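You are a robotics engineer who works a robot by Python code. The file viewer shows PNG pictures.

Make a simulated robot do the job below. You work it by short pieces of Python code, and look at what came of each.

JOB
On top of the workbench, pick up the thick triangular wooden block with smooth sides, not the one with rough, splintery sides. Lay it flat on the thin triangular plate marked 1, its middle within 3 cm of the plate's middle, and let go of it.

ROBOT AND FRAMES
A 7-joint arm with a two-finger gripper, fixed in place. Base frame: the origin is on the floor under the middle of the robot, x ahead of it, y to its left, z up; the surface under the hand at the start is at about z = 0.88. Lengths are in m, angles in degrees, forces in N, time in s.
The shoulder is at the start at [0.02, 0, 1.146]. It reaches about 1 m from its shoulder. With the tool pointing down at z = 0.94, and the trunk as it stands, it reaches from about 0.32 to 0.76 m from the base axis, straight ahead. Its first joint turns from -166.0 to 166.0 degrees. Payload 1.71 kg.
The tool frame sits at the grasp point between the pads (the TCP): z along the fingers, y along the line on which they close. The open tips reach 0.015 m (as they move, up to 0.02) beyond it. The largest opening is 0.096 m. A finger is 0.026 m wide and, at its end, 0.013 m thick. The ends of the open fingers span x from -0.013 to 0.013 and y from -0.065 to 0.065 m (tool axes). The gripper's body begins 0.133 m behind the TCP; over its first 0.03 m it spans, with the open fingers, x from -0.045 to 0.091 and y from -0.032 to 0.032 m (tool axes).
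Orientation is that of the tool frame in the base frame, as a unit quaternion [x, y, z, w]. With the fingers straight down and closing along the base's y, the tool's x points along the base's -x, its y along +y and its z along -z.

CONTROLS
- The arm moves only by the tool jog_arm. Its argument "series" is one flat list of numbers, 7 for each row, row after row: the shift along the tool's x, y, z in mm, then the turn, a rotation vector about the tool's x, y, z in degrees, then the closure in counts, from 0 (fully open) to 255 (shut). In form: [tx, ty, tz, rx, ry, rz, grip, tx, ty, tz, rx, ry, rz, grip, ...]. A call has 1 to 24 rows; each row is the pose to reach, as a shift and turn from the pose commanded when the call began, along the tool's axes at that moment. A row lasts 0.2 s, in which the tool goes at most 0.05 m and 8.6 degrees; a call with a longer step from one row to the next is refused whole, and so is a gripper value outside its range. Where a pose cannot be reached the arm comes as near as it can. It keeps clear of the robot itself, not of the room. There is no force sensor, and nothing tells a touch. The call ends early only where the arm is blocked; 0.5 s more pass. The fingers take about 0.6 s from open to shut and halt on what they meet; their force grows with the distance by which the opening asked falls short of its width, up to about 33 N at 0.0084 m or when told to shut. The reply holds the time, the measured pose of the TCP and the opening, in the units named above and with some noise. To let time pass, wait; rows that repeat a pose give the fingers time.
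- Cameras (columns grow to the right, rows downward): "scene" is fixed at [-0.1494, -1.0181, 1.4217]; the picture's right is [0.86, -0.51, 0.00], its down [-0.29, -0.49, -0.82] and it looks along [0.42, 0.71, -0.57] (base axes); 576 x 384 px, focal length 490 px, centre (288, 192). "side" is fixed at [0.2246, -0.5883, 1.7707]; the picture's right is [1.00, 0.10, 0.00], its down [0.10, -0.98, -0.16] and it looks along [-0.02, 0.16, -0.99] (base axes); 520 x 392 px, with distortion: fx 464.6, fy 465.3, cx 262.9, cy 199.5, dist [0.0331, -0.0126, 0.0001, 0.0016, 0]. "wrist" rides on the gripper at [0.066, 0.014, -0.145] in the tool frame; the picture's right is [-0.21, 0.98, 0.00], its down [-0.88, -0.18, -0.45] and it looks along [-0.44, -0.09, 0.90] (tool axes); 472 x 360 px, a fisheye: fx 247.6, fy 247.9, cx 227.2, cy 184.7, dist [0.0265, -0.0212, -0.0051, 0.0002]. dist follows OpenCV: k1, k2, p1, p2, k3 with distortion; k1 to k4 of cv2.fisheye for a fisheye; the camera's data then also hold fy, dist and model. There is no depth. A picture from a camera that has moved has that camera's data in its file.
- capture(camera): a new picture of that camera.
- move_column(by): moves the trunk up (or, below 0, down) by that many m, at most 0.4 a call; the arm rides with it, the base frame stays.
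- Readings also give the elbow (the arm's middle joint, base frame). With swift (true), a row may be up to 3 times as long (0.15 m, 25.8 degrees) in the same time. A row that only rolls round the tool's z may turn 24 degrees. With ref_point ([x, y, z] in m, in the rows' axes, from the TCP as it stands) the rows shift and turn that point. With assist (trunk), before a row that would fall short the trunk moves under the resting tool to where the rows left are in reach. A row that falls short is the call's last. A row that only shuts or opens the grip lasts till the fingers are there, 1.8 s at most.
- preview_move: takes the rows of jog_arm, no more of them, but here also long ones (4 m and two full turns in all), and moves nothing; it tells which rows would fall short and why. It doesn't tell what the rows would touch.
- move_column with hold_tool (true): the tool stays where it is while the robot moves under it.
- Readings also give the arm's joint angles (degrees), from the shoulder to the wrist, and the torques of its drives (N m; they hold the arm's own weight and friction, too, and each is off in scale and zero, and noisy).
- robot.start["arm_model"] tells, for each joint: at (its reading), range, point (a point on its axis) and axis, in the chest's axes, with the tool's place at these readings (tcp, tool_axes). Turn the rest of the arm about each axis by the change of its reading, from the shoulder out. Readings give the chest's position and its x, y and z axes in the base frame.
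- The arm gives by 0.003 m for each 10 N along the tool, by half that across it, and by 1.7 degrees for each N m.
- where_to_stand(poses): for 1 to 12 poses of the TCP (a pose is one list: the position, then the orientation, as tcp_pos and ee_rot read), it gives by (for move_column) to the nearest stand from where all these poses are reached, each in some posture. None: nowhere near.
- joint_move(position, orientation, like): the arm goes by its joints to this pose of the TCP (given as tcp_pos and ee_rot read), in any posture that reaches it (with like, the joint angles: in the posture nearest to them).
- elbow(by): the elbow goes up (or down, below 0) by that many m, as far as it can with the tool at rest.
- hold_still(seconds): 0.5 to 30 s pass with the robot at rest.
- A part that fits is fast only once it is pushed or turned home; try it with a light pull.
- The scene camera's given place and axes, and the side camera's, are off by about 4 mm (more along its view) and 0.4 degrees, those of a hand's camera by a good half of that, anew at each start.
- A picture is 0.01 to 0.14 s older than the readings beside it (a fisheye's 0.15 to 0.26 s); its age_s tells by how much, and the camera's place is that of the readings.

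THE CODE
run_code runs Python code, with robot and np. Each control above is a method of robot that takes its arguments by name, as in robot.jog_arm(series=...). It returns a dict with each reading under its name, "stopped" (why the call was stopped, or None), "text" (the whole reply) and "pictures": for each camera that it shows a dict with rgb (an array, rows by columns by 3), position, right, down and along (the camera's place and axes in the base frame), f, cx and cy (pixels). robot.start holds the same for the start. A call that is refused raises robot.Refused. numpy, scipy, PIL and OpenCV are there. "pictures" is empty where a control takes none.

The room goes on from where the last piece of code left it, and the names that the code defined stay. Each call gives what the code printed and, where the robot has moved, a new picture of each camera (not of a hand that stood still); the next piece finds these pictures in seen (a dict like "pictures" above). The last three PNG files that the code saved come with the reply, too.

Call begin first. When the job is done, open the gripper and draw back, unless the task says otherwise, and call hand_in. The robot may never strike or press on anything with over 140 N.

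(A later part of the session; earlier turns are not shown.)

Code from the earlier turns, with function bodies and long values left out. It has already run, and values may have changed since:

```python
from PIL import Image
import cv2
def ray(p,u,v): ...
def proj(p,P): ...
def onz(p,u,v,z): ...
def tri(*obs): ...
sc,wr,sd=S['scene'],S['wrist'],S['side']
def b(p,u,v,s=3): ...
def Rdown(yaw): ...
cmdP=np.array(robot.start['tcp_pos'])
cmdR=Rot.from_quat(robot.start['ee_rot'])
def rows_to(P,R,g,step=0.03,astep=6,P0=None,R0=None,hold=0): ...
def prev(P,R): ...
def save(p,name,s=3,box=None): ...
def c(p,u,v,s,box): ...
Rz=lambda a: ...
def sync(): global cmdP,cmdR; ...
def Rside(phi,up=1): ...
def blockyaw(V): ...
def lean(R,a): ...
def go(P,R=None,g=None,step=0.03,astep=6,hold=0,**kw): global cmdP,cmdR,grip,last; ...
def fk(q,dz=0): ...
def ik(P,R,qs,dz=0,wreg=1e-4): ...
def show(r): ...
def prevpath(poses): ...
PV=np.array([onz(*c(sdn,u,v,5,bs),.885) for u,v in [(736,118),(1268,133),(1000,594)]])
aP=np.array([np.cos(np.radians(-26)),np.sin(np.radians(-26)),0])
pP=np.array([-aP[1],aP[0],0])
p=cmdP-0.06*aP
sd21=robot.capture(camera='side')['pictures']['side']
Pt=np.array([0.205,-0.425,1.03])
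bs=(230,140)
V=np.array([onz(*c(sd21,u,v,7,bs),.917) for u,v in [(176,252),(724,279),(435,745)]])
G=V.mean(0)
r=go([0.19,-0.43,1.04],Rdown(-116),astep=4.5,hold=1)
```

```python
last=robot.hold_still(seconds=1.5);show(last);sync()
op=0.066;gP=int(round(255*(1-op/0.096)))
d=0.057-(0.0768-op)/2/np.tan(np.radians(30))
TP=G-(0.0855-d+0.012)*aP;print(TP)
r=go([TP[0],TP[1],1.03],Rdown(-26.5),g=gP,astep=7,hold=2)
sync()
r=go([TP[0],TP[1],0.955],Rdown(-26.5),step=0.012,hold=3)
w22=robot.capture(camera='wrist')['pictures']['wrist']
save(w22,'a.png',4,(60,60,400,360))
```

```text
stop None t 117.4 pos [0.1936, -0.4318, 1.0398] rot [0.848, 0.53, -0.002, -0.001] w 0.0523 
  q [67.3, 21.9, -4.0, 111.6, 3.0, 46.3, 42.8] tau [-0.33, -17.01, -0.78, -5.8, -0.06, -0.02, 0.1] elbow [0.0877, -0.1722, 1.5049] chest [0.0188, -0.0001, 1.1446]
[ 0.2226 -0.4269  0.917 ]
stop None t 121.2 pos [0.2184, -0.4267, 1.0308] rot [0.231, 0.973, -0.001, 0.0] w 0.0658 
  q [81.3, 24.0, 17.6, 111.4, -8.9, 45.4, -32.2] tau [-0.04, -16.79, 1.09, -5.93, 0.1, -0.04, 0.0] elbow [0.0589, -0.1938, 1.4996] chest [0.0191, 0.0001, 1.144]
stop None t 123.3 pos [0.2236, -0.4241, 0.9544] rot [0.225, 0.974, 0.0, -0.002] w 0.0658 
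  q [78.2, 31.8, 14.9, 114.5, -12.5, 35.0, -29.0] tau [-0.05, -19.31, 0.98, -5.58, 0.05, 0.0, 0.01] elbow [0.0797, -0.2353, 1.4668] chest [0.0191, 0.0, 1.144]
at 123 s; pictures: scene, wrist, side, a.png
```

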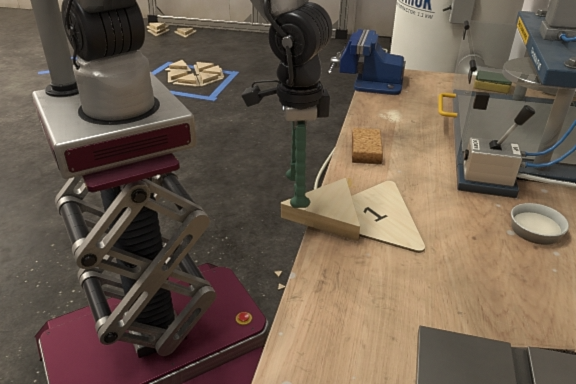

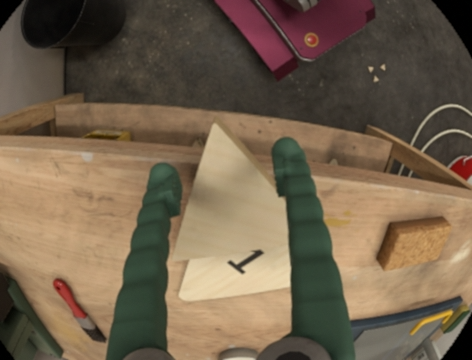

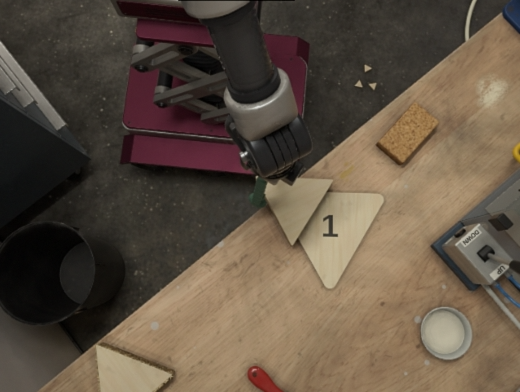

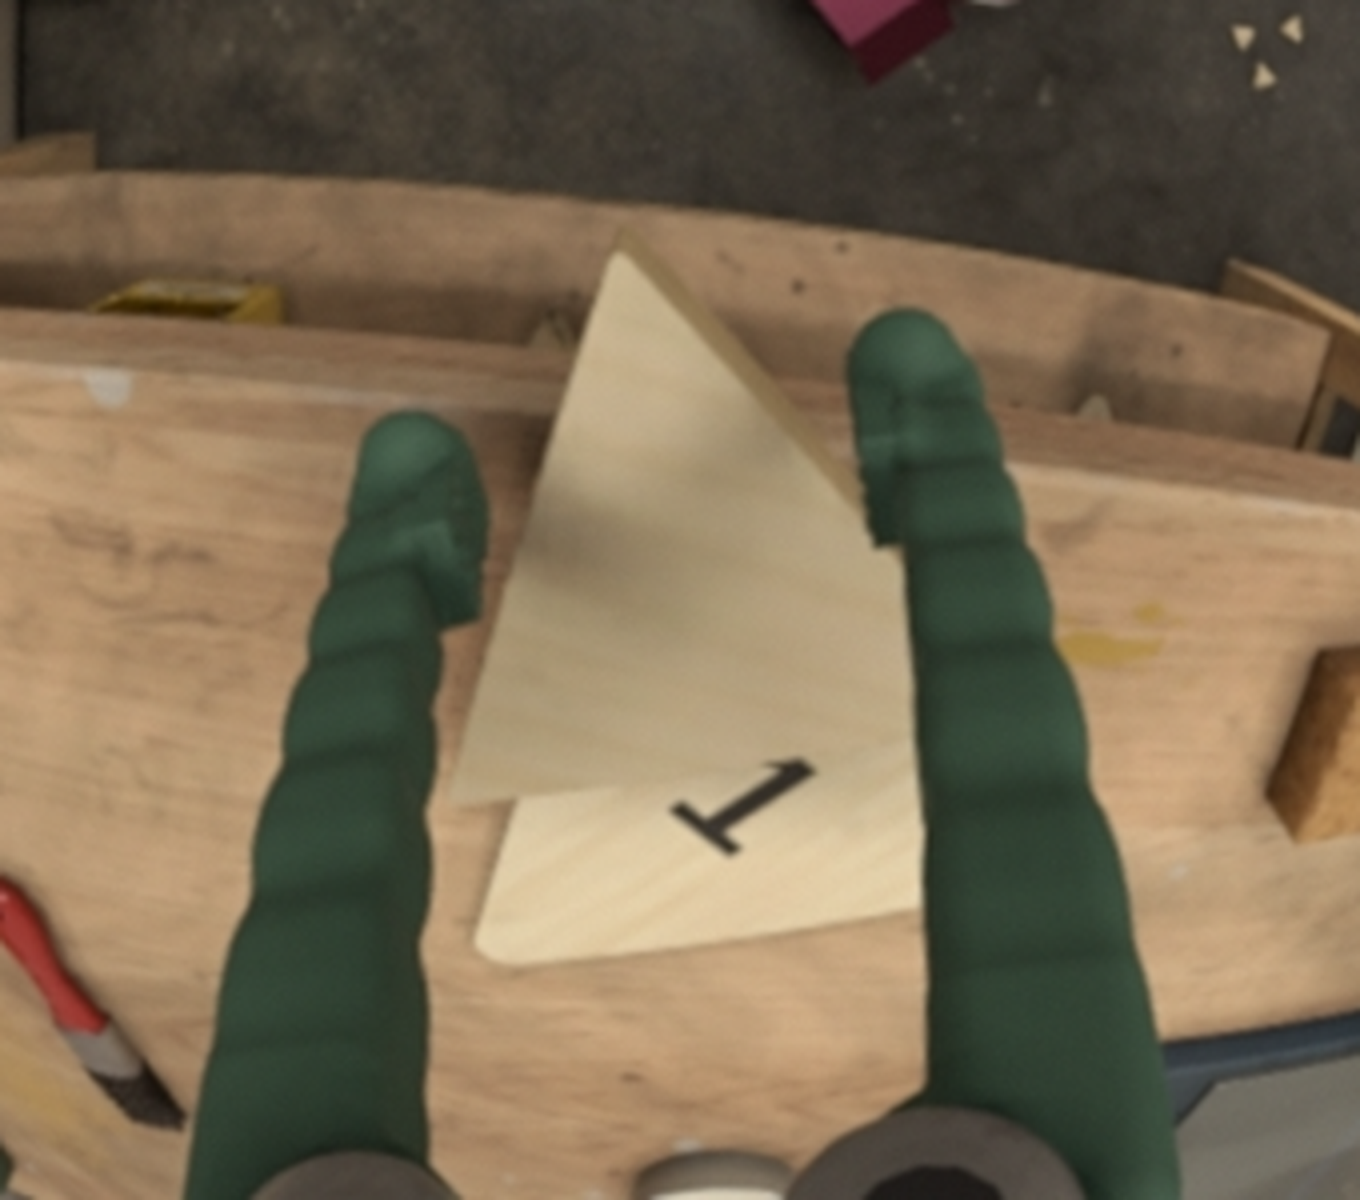

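```python
Aw=onz(*c(w22,617,247,4,(60,60)),.917);Cw=onz(*c(w22,447,806,4,(60,60)),.917)
tp=np.array(last['tcp_pos'])
print(Aw,Cw,'corner rel TCP along/across',(Aw-tp)@aP,(Aw-tp)@pP)
off=(Aw-tp)@pP
assert abs(off)<0.008 and (Aw-tp)@aP>-0.042
p=cmdP+off*pP
r=go([p[0],p[1],0.911],step=0.006,hold=2)
save(robot.capture(camera='wrist')['pictures']['wrist'],'a.png',3,(60,60,400,360))
r=go(cmdP+0.042*aP,step=0.003,hold=2)
save(robot.capture(camera='scene')['pictures']['scene'],'c.png',6,(250,160,440,270))
```

```text
[ 0.1929 -0.4137  0.917 ] [ 0.2739 -0.5366  0.917 ] corner rel TCP along/across -0.03215005455768643 -0.004087019703854317
stop None t 125.4 pos [0.2228, -0.4288, 0.9093] rot [0.225, 0.974, 0.0, -0.002] w 0.0658 
  q [78.0, 37.3, 14.6, 114.6, -16.5, 29.8, -25.9] tau [-0.27, -19.71, 0.57, -4.94, -0.11, -0.03, 0.05] elbow [0.0855, -0.2659, 1.4453] chest [0.0191, 0.0001, 1.1443]
stop None t 128.9 pos [0.259, -0.4481, 0.9104] rot [0.225, 0.974, 0.0, -0.002] w 0.0658 
  q [74.5, 39.9, 14.5, 108.1, -15.6, 33.5, -24.0] tau [-0.57, -19.76, 0.56, -5.6, -0.02, -0.1, 0.1] elbow [0.1045, -0.2751, 1.4314] chest [0.0191, 0.0001, 1.1443]
at 129 s; pictures: scene, wrist, side, a.png, c.png
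```

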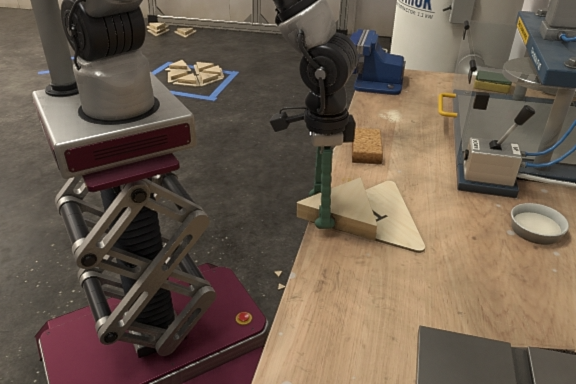

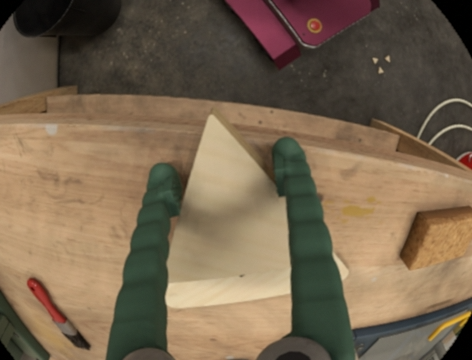

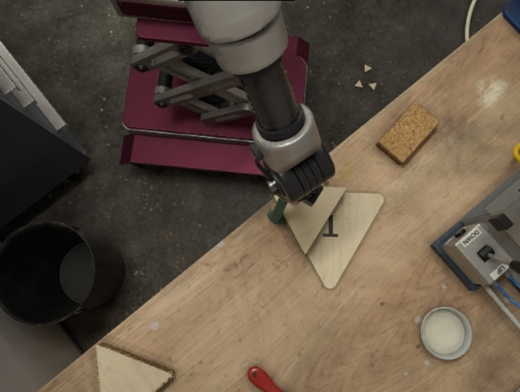

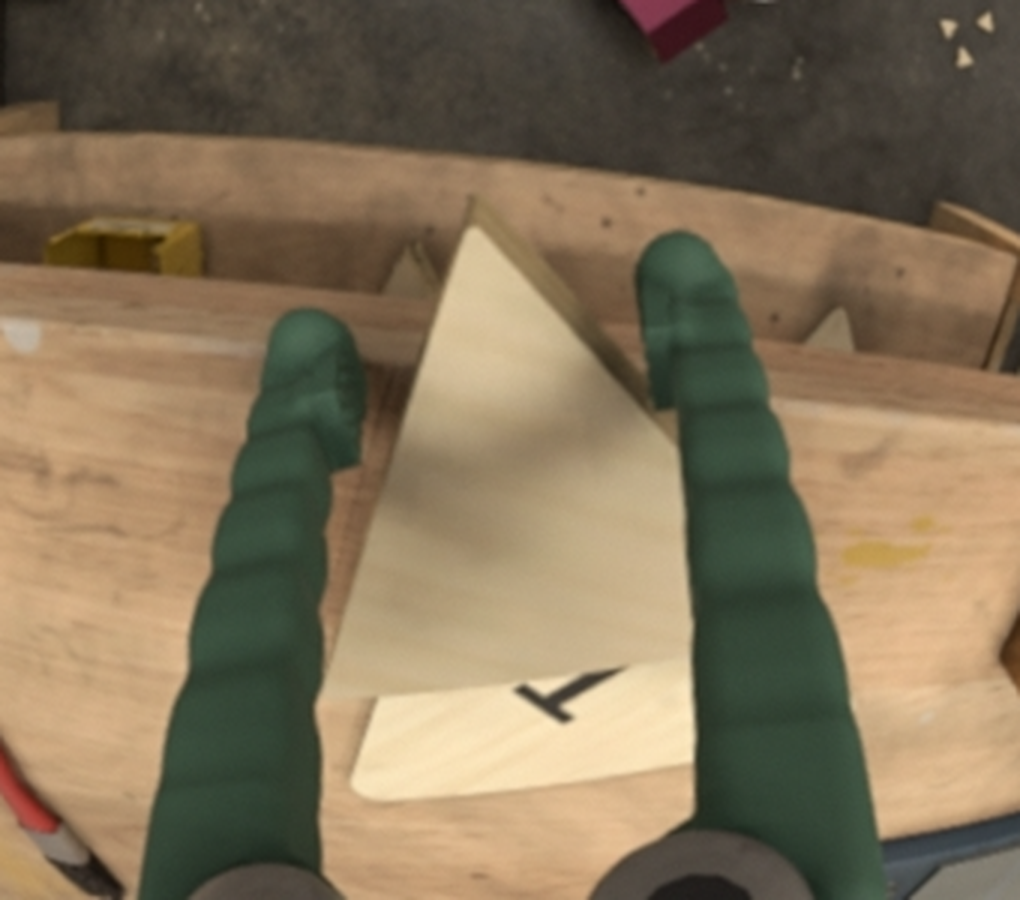

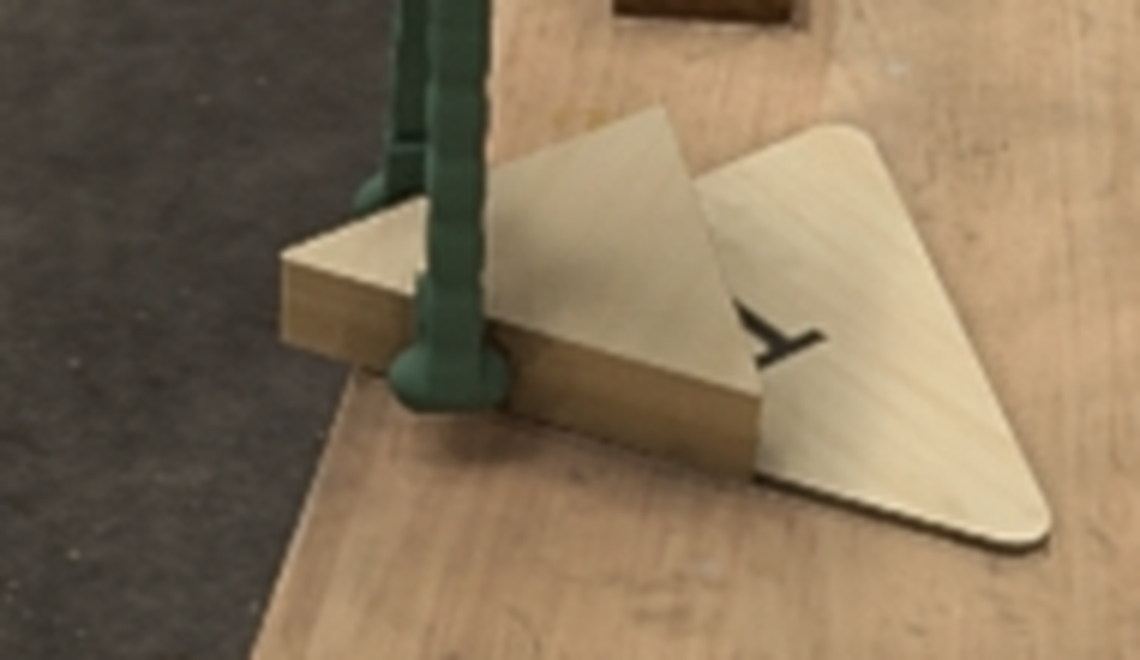

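```python
sdc=seen['side']
Bv=onz(sdc,345.3,187.3,.917);Cv=onz(sdc,306.3,254.2,.917)
Av=Bv+Rz(-60).apply(Cv-Bv);Gv=(Av+Bv+Cv)/3
rem=PV.mean(0)-Gv;rem[2]=0;print(Gv,rem@aP,rem@pP)
assert 0.04<rem@aP<0.065 and abs(rem@pP)<0.008
r=go(cmdP+rem,step=0.003,hold=2)
r=go(cmdP-0.012*aP,step=0.004,hold=1)
r=go([cmdP[0],cmdP[1],1.03],step=0.012,hold=1)
r=go([0.20,-0.36,1.10],g=0,step=0.02,hold=3)
sdf=robot.capture(camera='side')['pictures']['side']
save(sdf,'a.png',7,(250,160,410,310))
save(robot.capture(camera='scene')['pictures']['scene'],'c.png',6,(270,160,450,270))
```

```text
[ 0.2934 -0.4628  0.917 ] 0.05437487047011573 0.0014532074329343613
stop None t 133.2 pos [0.3083, -0.4704, 0.9109] rot [0.225, 0.974, 0.0, -0.002] w 0.0658 
  q [70.0, 43.9, 14.3, 98.7, -14.8, 38.8, -21.9] tau [-0.23, -22.49, 1.57, -5.1, 0.07, -0.18, -0.08] elbow [0.1342, -0.2842, 1.4108] chest [0.0191, 0.0001, 1.1443]
stop None t 134.3 pos [0.299, -0.4665, 0.911] rot [0.225, 0.974, 0.0, -0.002] w 0.0655 
  q [70.8, 42.9, 14.2, 100.9, -14.8, 37.5, -22.3] tau [-0.07, -22.0, 1.28, -5.67, 0.03, 0.12, -0.07] elbow [0.1282, -0.2846, 1.4116] chest [0.0191, 0.0001, 1.1443]
stop None t 136.7 pos [0.298, -0.465, 1.0297] rot [0.226, 0.974, 0.0, -0.002] w 0.0655 
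  q [72.6, 32.2, 16.4, 96.8, -10.2, 52.0, -26.3] tau [-0.81, -19.99, 0.99, -7.15, -0.08, 0.03, 0.03] elbow [0.1042, -0.2331, 1.4651] chest [0.0192, 0.0001, 1.1443]
stop None t 139.4 pos [0.2004, -0.3597, 1.1002] rot [0.227, 0.974, 0.002, 0.0] w 0.0956 
  q [80.7, 9.7, 16.3, 118.7, -2.3, 51.7, -37.0] tau [-0.83, -12.38, -0.11, -7.66, -0.05, 0.11, 0.05] elbow [0.047, -0.1014, 1.5374] chest [0.0192, -0.0001, 1.1443]
at 139 s; pictures: scene, wrist, side, a.png, c.png
```

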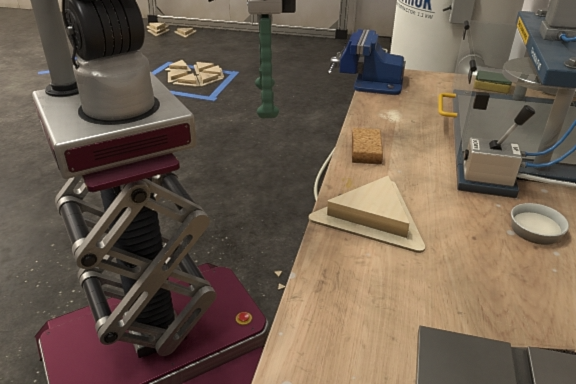

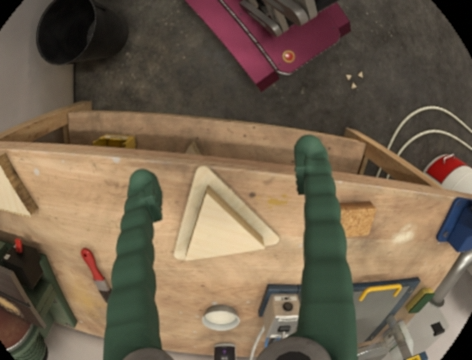

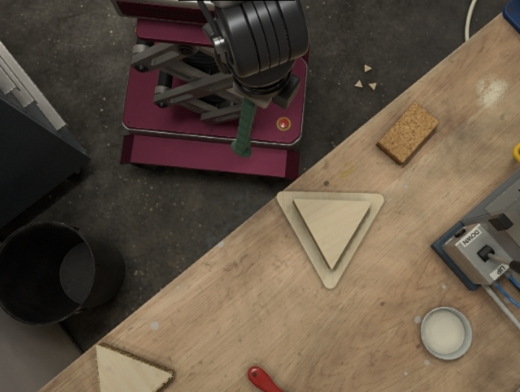

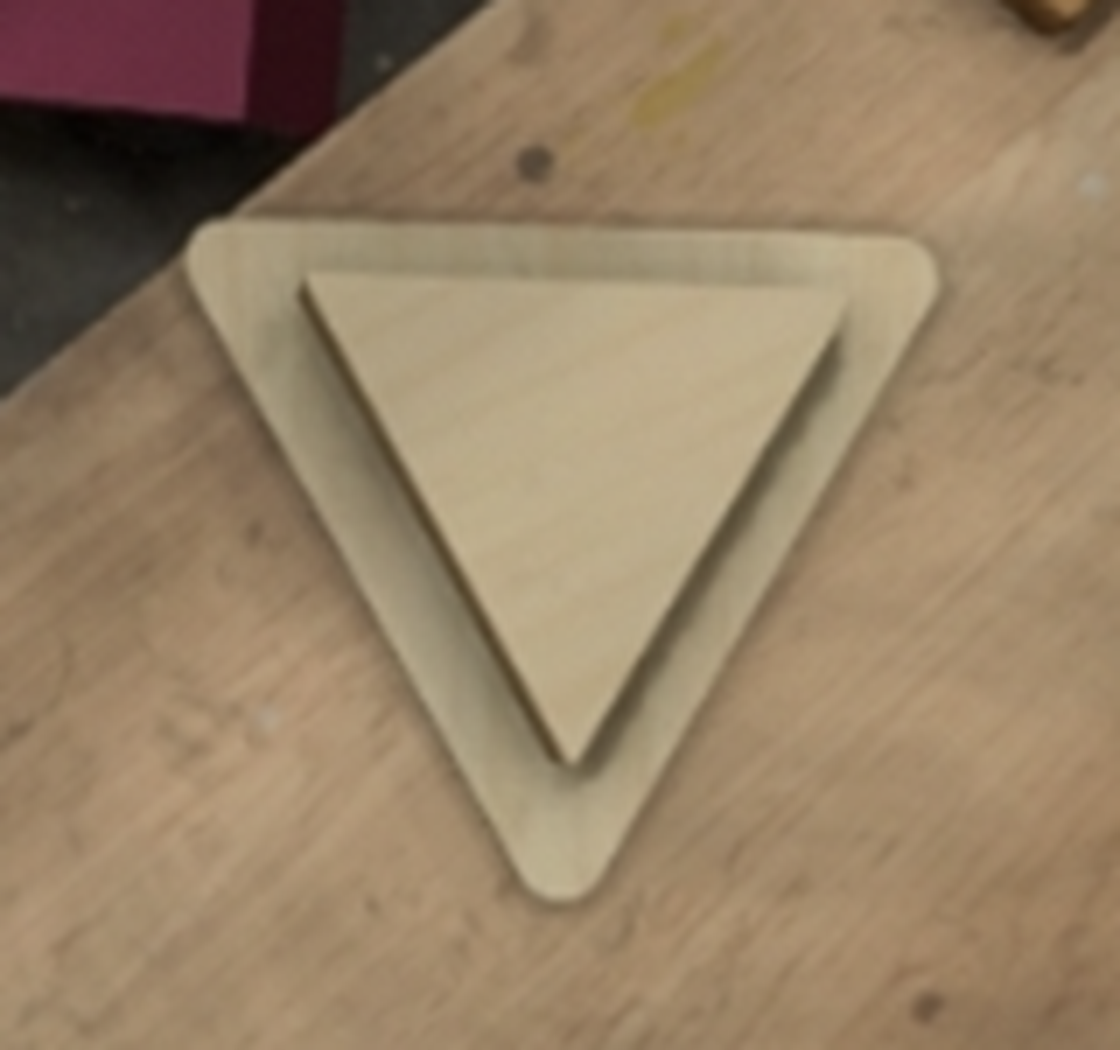

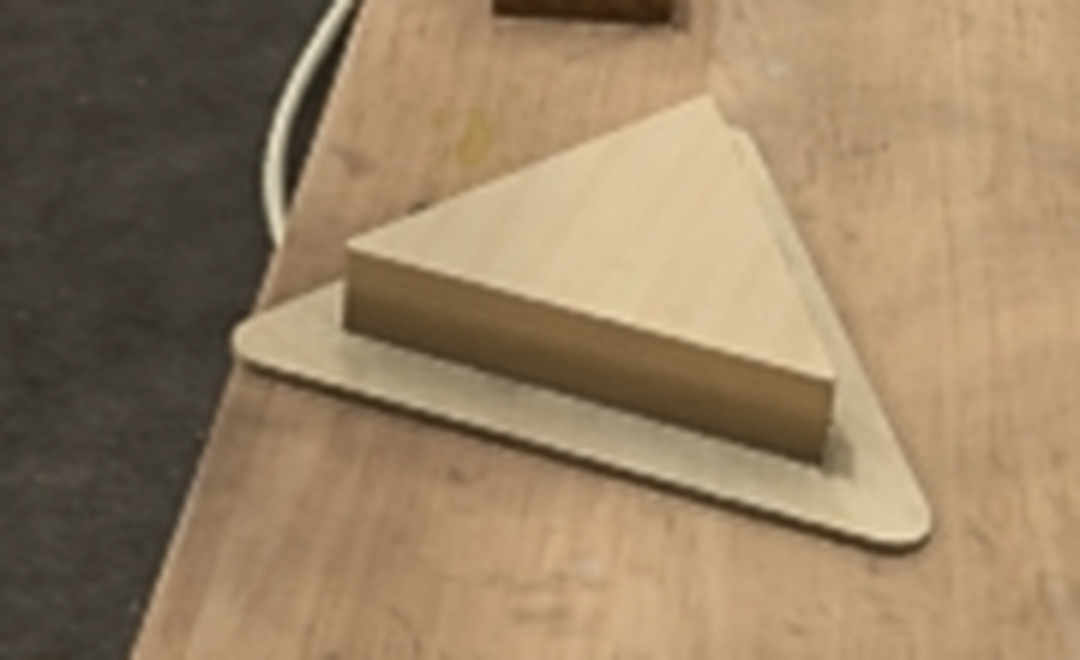

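```python
bs=(250,160)
V=np.array([onz(*c(sdf,u,v,7,bs),.917) for u,v in [(303,271),(853,293),(571,769)]])
Pv=np.array([onz(*c(sdf,u,v,7,bs),.885) for u,v in [(190,238),(934,258),(559,904)]])
print('block',V.mean(0),'plate',Pv.mean(0),'offset',np.linalg.norm((V.mean(0)-Pv.mean(0))[:2]),'plate moved',np.linalg.norm(Pv.mean(0)-PV.mean(0)))
robot.hold_still(seconds=3)
s2=robot.capture(camera='side')['pictures']['side'];c2=robot.capture(camera='scene')['pictures']['scene']
def dif(a,b_):
    a=cv2.GaussianBlur(a['rgb'].astype(np.float32),(3,3),0);b_=cv2.GaussianBlur(b_['rgb'].astype(np.float32),(3,3),0)
    return np.clip(np.abs(a/a.mean()-b_/b_.mean()).mean(2)*500,0,255).astype(np.uint8)
Image.fromarray(np.hstack([dif(sd,s2)[:384],dif(sc,c2)])).save('d.png')
```

```text
block [ 0.3419 -0.484   0.917 ] plate [ 0.3427 -0.486   0.885 ] offset 0.002129927799237861 plate moved 0.0006564149141290912
at 142 s; pictures: scene, wrist, side, d.png
```

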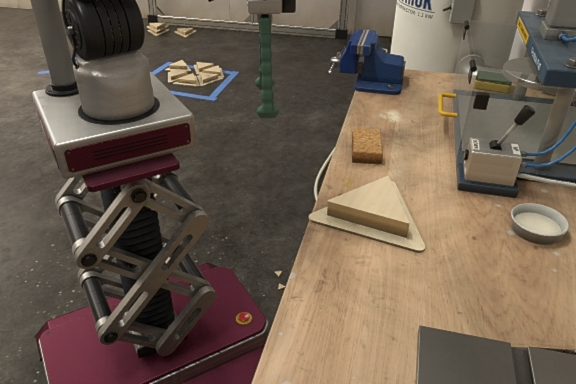

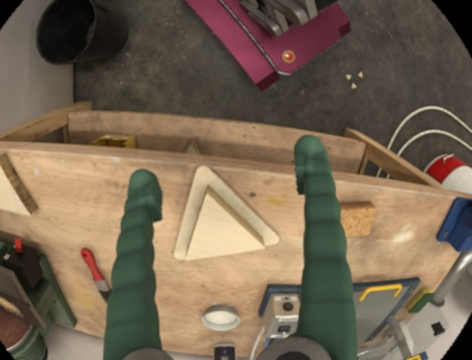

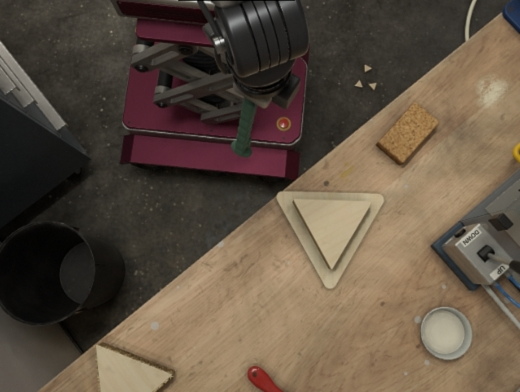

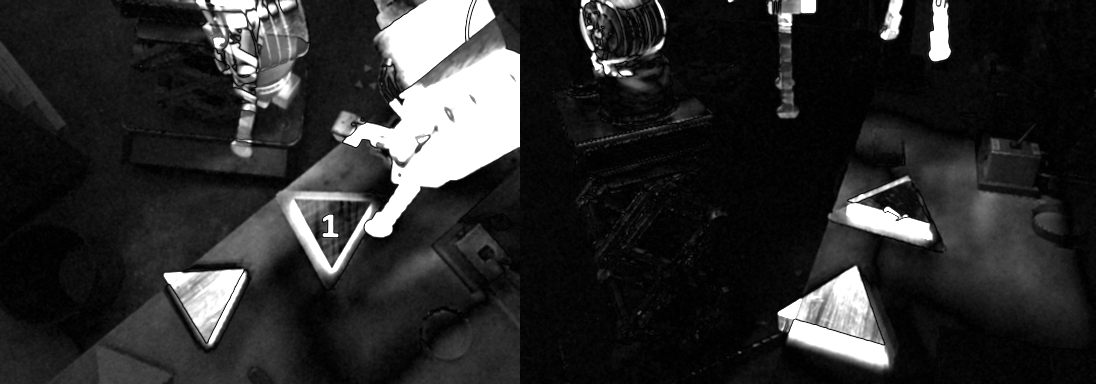

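Request:
hand_in()

```text
Handed in.
```

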